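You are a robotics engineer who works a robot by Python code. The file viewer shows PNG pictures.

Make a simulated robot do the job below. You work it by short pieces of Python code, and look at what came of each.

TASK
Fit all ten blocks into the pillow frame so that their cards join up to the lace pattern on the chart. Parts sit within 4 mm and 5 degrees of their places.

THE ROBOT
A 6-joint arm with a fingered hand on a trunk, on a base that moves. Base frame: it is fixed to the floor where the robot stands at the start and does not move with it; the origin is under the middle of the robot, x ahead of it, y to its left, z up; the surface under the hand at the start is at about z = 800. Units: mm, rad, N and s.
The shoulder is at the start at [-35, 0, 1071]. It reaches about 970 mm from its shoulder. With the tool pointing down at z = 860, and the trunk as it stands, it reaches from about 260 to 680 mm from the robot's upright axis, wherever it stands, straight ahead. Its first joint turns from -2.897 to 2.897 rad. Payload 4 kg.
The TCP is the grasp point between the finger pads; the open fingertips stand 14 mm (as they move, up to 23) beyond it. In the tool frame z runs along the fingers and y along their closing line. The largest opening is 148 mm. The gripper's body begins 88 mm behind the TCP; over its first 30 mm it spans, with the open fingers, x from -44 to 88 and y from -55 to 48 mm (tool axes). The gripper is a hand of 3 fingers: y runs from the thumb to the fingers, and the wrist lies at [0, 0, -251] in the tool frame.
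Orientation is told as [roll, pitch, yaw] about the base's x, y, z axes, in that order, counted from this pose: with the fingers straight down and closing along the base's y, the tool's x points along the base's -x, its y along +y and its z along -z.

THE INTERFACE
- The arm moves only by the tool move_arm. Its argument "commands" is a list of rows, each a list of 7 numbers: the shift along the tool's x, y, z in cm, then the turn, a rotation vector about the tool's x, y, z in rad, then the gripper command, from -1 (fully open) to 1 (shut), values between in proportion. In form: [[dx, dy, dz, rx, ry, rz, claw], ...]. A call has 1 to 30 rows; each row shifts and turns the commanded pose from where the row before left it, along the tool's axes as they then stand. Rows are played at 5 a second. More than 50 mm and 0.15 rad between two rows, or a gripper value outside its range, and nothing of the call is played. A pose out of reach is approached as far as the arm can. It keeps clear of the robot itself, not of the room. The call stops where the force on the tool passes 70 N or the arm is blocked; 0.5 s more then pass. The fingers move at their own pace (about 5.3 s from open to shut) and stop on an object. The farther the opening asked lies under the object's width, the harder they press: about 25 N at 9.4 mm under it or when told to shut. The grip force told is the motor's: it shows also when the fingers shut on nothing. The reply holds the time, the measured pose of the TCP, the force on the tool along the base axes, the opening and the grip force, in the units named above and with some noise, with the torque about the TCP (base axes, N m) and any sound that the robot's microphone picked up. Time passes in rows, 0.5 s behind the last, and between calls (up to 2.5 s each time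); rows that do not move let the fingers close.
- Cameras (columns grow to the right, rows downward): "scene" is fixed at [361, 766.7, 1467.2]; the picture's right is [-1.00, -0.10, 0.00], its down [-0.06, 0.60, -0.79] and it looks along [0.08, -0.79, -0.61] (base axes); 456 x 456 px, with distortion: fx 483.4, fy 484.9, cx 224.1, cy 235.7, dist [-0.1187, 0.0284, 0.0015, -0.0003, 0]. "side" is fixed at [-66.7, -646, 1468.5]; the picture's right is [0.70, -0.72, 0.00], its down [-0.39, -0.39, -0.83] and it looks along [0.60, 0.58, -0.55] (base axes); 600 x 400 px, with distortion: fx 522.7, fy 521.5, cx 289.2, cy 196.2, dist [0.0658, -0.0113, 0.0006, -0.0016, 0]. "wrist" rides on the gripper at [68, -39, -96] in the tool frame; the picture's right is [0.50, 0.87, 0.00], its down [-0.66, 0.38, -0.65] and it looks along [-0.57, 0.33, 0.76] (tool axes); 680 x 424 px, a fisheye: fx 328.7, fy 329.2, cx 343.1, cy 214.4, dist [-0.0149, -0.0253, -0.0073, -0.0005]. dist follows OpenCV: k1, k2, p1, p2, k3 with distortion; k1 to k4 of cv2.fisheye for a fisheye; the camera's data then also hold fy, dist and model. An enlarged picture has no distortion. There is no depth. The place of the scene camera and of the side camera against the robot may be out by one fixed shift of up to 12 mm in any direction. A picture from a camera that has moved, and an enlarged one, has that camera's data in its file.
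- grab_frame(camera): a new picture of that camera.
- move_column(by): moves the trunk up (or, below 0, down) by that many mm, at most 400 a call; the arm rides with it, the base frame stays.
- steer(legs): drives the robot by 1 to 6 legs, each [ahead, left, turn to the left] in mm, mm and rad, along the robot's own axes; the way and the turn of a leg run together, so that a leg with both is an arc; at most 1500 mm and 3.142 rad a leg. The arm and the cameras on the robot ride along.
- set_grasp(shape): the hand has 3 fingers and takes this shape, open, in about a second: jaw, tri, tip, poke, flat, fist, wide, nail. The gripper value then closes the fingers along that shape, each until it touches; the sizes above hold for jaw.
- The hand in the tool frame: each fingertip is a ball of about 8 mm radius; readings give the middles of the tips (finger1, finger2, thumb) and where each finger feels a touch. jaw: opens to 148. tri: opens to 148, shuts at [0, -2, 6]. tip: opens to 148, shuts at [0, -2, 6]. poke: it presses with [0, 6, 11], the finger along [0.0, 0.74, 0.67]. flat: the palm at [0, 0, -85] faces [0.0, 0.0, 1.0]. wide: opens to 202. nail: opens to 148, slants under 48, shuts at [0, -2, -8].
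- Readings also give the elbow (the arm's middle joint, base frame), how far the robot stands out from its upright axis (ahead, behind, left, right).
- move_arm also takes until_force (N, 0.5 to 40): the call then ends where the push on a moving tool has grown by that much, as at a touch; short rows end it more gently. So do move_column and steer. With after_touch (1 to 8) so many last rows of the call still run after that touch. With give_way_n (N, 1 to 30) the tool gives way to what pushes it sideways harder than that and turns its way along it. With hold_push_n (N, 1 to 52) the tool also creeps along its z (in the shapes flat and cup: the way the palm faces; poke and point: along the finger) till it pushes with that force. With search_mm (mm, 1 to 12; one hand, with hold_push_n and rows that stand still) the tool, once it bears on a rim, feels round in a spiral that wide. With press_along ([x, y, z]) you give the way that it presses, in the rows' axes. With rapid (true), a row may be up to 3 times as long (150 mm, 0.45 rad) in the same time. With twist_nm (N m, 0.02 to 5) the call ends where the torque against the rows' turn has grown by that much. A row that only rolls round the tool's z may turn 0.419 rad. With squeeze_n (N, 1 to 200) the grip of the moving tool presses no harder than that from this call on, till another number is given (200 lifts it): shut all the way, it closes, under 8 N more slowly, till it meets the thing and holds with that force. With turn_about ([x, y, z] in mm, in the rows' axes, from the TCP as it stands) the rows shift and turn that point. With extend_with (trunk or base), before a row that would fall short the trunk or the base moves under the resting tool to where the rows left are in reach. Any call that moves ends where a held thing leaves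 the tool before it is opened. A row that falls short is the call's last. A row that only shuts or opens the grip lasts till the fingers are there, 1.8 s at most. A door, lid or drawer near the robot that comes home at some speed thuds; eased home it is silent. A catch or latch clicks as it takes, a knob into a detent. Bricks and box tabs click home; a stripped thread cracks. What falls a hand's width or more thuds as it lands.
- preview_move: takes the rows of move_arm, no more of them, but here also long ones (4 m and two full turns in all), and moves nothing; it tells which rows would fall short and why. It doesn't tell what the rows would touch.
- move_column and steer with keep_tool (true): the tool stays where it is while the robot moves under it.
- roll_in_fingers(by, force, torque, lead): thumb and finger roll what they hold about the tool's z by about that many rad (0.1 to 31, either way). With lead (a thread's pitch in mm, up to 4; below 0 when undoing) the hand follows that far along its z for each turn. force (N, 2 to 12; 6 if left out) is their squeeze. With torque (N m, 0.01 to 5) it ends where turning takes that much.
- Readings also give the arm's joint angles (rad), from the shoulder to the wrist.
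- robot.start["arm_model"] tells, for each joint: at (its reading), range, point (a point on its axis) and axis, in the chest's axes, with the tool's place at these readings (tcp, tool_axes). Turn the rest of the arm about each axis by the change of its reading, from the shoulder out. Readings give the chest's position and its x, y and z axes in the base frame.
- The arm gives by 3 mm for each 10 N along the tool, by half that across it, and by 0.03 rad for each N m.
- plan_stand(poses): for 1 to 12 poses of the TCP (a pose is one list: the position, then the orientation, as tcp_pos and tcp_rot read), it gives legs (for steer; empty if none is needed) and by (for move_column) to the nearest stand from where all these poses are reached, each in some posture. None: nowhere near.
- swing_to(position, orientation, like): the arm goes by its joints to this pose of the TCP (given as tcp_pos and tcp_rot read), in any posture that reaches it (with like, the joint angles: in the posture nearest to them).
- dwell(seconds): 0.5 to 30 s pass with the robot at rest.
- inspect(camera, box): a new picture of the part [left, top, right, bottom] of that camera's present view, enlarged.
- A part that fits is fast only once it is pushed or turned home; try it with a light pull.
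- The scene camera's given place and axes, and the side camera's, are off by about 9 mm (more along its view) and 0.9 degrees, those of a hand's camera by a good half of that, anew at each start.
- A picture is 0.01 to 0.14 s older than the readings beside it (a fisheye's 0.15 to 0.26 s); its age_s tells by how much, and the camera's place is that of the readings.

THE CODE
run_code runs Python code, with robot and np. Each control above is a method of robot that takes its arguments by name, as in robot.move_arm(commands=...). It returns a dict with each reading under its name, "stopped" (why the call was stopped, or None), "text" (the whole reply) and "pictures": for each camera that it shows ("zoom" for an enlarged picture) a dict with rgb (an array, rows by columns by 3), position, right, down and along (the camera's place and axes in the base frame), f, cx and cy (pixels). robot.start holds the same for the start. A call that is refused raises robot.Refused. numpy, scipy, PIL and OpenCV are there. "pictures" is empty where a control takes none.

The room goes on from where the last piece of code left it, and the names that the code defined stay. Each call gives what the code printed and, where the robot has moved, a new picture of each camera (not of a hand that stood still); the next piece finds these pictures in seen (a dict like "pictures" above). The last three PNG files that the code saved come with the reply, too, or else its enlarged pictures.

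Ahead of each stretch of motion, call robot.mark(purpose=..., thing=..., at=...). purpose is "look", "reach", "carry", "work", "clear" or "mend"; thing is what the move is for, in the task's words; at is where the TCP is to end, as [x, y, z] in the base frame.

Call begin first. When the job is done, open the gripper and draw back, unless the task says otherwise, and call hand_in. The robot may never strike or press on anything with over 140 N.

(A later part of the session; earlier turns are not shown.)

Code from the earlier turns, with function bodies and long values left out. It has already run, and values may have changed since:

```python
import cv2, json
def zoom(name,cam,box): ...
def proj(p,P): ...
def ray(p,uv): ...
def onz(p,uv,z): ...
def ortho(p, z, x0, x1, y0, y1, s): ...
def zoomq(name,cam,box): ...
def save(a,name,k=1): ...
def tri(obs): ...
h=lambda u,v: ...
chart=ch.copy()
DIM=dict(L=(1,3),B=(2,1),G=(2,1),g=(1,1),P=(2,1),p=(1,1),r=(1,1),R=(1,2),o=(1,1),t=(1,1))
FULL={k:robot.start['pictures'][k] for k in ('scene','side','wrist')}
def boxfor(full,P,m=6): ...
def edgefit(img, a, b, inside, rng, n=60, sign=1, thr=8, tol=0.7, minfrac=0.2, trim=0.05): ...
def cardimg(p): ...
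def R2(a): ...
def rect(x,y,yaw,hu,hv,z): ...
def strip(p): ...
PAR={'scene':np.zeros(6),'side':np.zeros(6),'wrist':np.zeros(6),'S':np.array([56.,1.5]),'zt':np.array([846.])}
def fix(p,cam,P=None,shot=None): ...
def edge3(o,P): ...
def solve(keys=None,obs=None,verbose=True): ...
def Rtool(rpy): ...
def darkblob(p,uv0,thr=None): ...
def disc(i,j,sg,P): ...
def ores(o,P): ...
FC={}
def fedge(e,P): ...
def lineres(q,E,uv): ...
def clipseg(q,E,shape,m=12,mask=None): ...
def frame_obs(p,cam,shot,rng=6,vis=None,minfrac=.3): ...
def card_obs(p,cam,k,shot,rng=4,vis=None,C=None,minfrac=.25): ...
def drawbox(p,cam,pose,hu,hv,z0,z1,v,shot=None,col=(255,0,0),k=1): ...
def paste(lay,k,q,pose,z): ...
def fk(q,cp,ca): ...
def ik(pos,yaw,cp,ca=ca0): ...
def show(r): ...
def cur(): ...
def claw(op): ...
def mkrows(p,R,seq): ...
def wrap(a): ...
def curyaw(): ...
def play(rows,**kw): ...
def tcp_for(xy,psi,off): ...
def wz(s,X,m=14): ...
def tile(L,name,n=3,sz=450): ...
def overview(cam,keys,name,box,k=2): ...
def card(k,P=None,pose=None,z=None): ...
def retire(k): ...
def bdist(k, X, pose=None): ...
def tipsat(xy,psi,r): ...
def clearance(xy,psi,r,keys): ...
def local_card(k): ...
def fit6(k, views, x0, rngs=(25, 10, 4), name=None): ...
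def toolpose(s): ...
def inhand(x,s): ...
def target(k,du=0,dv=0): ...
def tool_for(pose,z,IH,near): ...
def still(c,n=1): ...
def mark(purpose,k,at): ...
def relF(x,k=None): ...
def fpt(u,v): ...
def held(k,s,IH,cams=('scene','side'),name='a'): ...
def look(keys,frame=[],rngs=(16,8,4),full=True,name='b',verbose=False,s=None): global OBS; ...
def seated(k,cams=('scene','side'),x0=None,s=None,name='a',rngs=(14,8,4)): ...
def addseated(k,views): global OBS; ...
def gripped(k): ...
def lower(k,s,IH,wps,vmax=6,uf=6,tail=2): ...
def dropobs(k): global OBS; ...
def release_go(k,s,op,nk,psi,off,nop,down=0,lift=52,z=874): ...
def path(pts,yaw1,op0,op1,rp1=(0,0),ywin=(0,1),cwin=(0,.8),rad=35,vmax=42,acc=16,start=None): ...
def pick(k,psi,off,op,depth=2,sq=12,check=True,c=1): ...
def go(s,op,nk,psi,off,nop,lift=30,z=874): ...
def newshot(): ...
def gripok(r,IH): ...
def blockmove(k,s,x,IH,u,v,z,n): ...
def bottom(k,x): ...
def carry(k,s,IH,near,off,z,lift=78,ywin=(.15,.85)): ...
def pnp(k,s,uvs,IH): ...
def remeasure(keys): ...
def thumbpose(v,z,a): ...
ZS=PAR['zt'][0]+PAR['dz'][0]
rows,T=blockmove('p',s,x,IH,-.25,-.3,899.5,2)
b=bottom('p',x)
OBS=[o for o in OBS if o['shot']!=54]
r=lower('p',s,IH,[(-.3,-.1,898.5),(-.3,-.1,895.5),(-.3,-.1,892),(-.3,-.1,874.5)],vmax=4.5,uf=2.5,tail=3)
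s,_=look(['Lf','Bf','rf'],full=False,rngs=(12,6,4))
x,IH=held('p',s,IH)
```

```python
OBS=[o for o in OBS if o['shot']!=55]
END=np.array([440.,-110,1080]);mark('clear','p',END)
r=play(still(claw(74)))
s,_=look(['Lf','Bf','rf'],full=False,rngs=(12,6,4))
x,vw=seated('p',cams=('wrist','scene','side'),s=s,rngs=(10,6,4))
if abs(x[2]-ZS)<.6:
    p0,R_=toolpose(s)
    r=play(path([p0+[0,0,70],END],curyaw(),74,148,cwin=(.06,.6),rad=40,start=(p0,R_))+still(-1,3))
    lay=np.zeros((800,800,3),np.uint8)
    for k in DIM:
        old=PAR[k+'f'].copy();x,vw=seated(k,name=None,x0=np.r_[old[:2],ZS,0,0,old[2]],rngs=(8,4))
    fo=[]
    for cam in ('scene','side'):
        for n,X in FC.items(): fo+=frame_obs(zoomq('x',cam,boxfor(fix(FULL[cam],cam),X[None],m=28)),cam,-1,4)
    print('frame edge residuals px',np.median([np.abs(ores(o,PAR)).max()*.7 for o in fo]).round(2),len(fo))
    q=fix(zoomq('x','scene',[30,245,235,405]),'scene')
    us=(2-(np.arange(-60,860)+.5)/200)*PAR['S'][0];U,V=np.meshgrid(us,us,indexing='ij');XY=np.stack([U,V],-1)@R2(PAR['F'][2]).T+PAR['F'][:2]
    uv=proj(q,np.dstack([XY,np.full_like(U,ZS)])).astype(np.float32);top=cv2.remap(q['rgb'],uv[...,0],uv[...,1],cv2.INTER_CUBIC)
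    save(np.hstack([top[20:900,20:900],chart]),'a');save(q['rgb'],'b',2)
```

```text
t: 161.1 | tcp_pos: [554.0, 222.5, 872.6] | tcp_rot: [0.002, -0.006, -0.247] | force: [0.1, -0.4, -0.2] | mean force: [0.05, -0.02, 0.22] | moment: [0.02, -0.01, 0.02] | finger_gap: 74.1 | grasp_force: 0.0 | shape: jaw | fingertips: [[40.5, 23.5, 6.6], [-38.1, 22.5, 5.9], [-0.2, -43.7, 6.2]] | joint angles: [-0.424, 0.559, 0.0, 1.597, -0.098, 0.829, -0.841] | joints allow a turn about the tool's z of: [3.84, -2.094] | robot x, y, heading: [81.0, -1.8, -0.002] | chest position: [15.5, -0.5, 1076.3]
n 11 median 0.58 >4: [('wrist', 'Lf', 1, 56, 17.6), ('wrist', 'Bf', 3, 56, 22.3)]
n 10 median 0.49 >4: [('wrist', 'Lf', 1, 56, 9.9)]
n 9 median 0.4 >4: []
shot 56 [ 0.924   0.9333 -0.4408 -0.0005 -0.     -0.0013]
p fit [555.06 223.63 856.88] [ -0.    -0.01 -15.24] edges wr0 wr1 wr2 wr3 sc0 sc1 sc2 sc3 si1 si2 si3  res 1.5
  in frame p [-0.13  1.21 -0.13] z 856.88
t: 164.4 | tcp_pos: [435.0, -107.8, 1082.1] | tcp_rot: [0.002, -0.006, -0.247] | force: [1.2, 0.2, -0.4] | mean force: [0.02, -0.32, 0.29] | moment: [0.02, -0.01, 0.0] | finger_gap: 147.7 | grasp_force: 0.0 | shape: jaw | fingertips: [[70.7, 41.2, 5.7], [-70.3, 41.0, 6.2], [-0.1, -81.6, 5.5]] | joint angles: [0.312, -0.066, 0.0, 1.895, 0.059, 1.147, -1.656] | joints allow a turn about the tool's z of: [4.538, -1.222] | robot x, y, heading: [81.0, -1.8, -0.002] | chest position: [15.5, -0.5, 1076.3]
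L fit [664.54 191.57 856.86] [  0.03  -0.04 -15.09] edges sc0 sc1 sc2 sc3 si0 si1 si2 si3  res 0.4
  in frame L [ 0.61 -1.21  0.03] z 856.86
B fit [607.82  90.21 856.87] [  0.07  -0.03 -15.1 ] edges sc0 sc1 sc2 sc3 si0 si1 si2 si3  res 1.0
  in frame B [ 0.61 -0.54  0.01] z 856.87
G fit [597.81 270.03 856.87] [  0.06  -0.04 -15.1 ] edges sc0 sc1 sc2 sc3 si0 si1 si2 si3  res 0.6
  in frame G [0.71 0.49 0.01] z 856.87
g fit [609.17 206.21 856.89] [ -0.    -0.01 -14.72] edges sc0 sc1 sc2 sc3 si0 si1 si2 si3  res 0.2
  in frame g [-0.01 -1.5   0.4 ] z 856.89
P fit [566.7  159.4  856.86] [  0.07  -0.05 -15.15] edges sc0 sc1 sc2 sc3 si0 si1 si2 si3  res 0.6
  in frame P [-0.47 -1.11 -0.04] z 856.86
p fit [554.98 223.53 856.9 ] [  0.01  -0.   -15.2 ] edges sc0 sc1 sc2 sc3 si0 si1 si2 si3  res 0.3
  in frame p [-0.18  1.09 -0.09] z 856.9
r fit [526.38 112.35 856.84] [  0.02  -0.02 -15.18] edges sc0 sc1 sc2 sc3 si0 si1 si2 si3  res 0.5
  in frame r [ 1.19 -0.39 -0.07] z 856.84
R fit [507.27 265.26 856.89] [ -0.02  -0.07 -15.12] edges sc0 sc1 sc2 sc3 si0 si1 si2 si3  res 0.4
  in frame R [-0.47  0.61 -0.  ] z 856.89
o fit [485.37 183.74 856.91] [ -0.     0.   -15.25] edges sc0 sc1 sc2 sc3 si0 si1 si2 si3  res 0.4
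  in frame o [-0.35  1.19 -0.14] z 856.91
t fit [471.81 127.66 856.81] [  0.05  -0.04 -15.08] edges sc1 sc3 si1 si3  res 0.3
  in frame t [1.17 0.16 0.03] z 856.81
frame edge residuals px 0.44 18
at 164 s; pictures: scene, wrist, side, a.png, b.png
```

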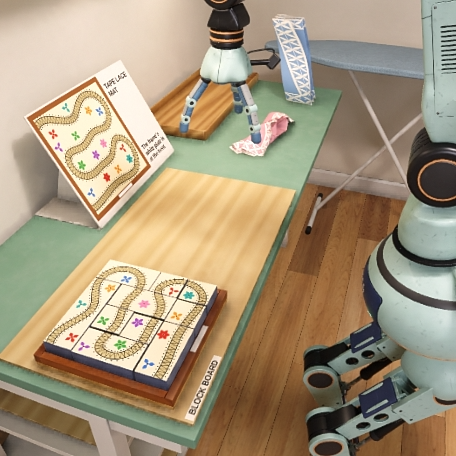

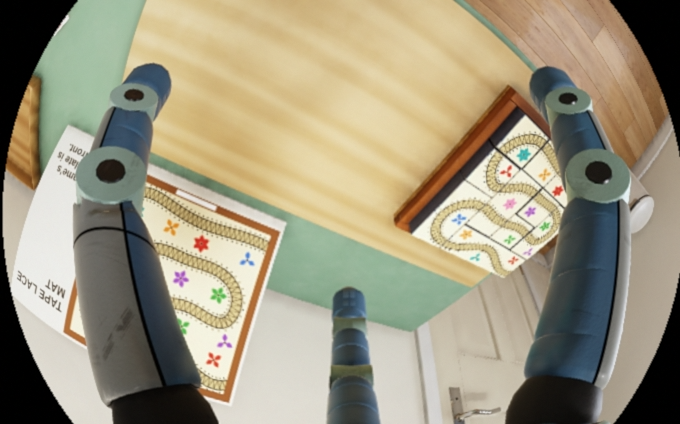

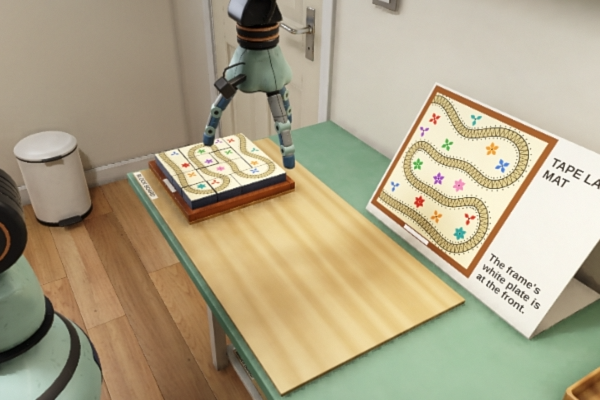

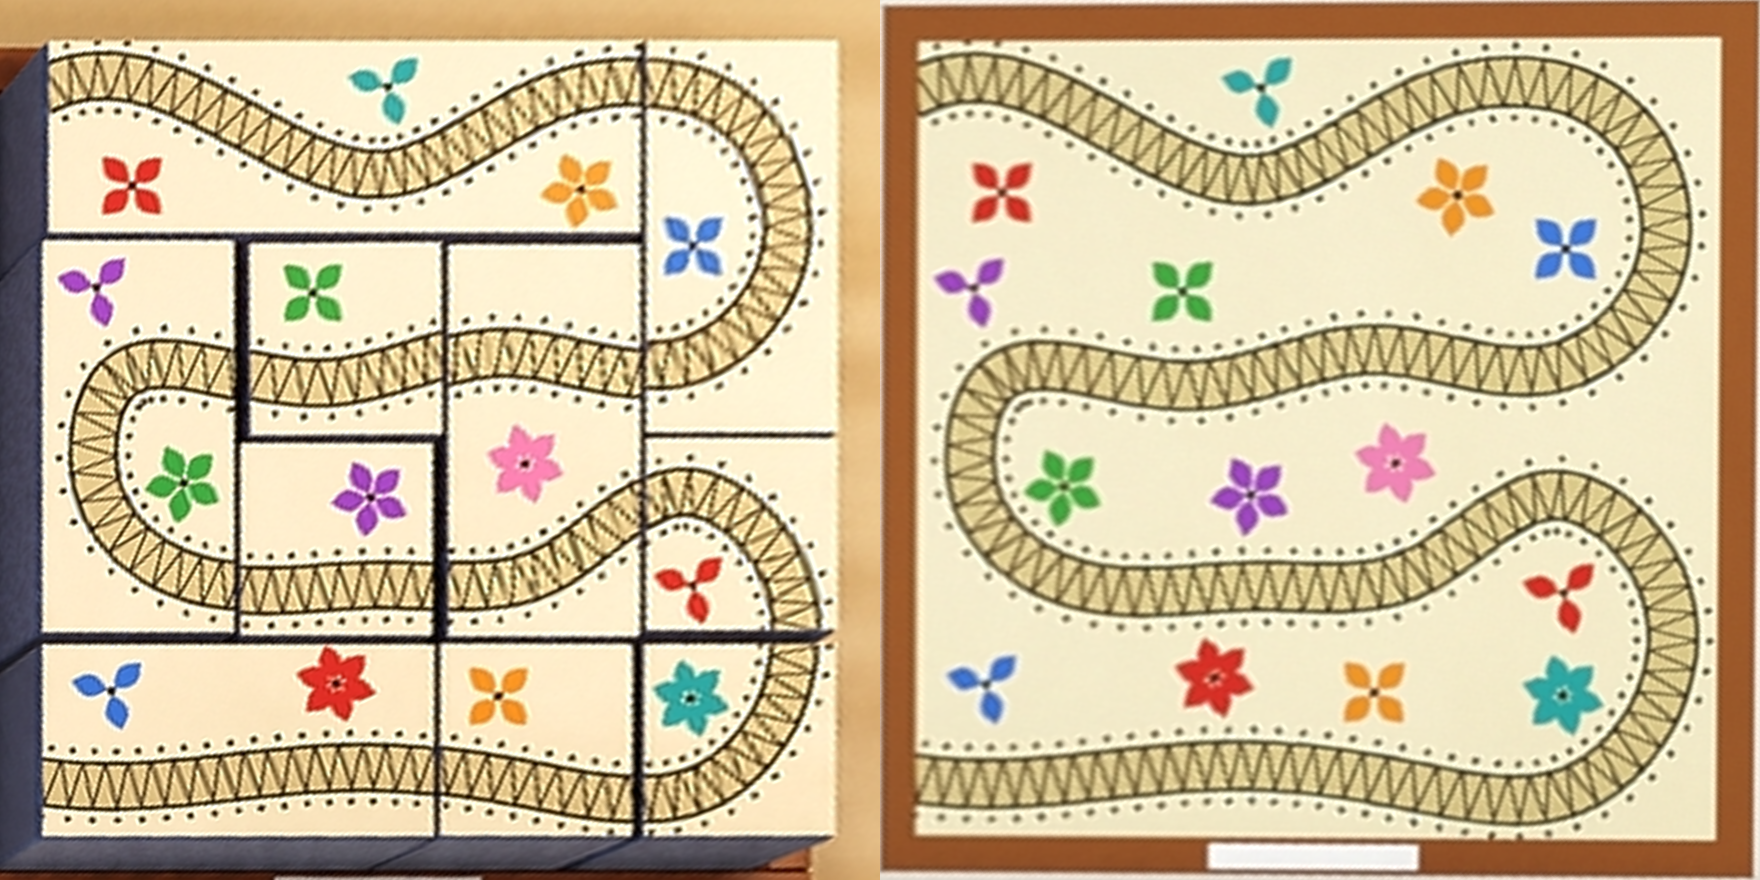

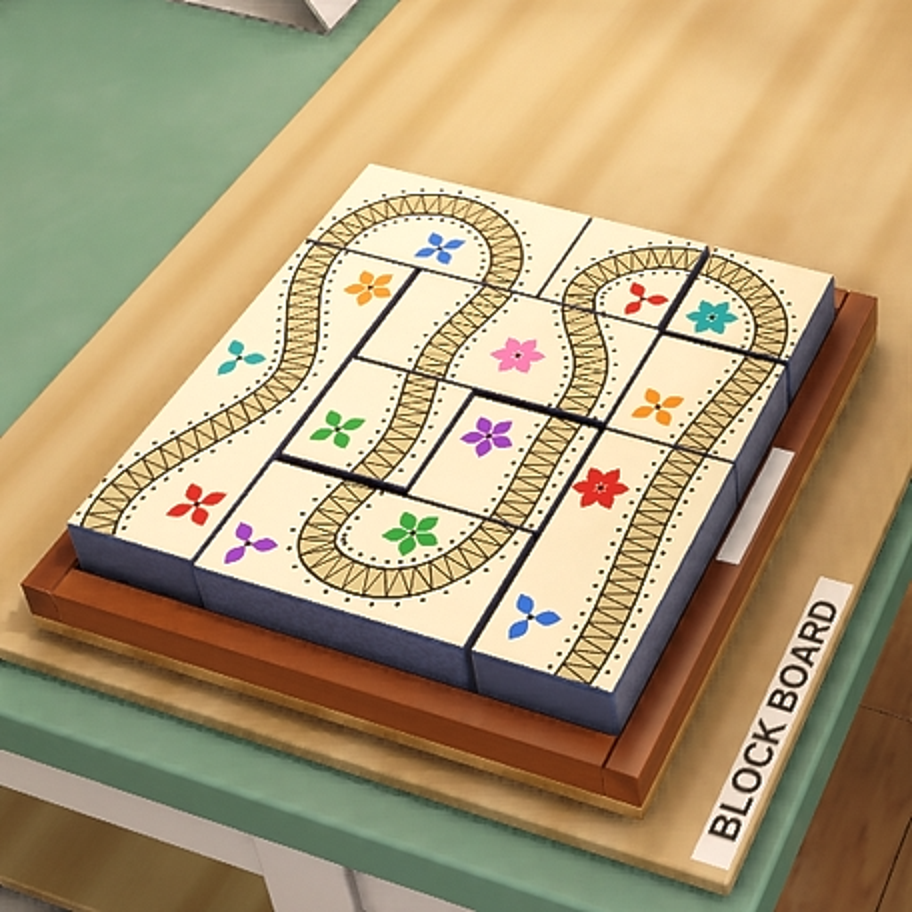

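```python
x,vw=seated('t',rngs=(6,4))
```

```text
t fit [470.29 128.03 856.83] [  0.08  -0.05 -15.06] edges sc0 sc1 sc2 sc3 si0 si1 si2 si3  res 0.9
  in frame t [-0.39  0.12  0.05] z 856.83
at 164 s; pictures: a.png
```

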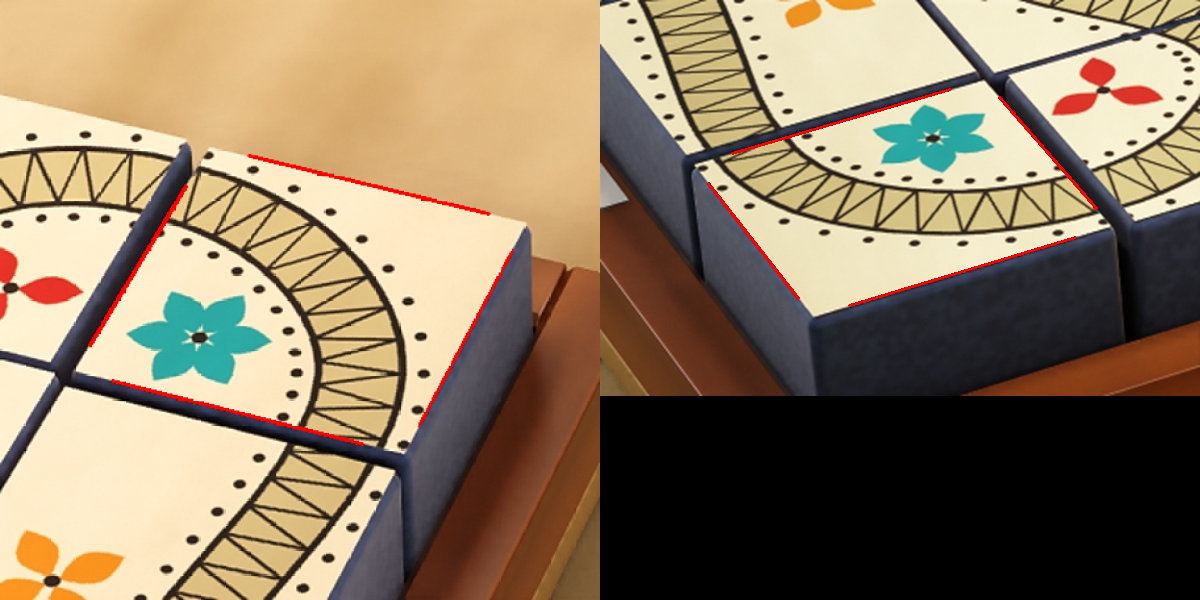

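Request:
hand_in()

```text
Handed in.
```

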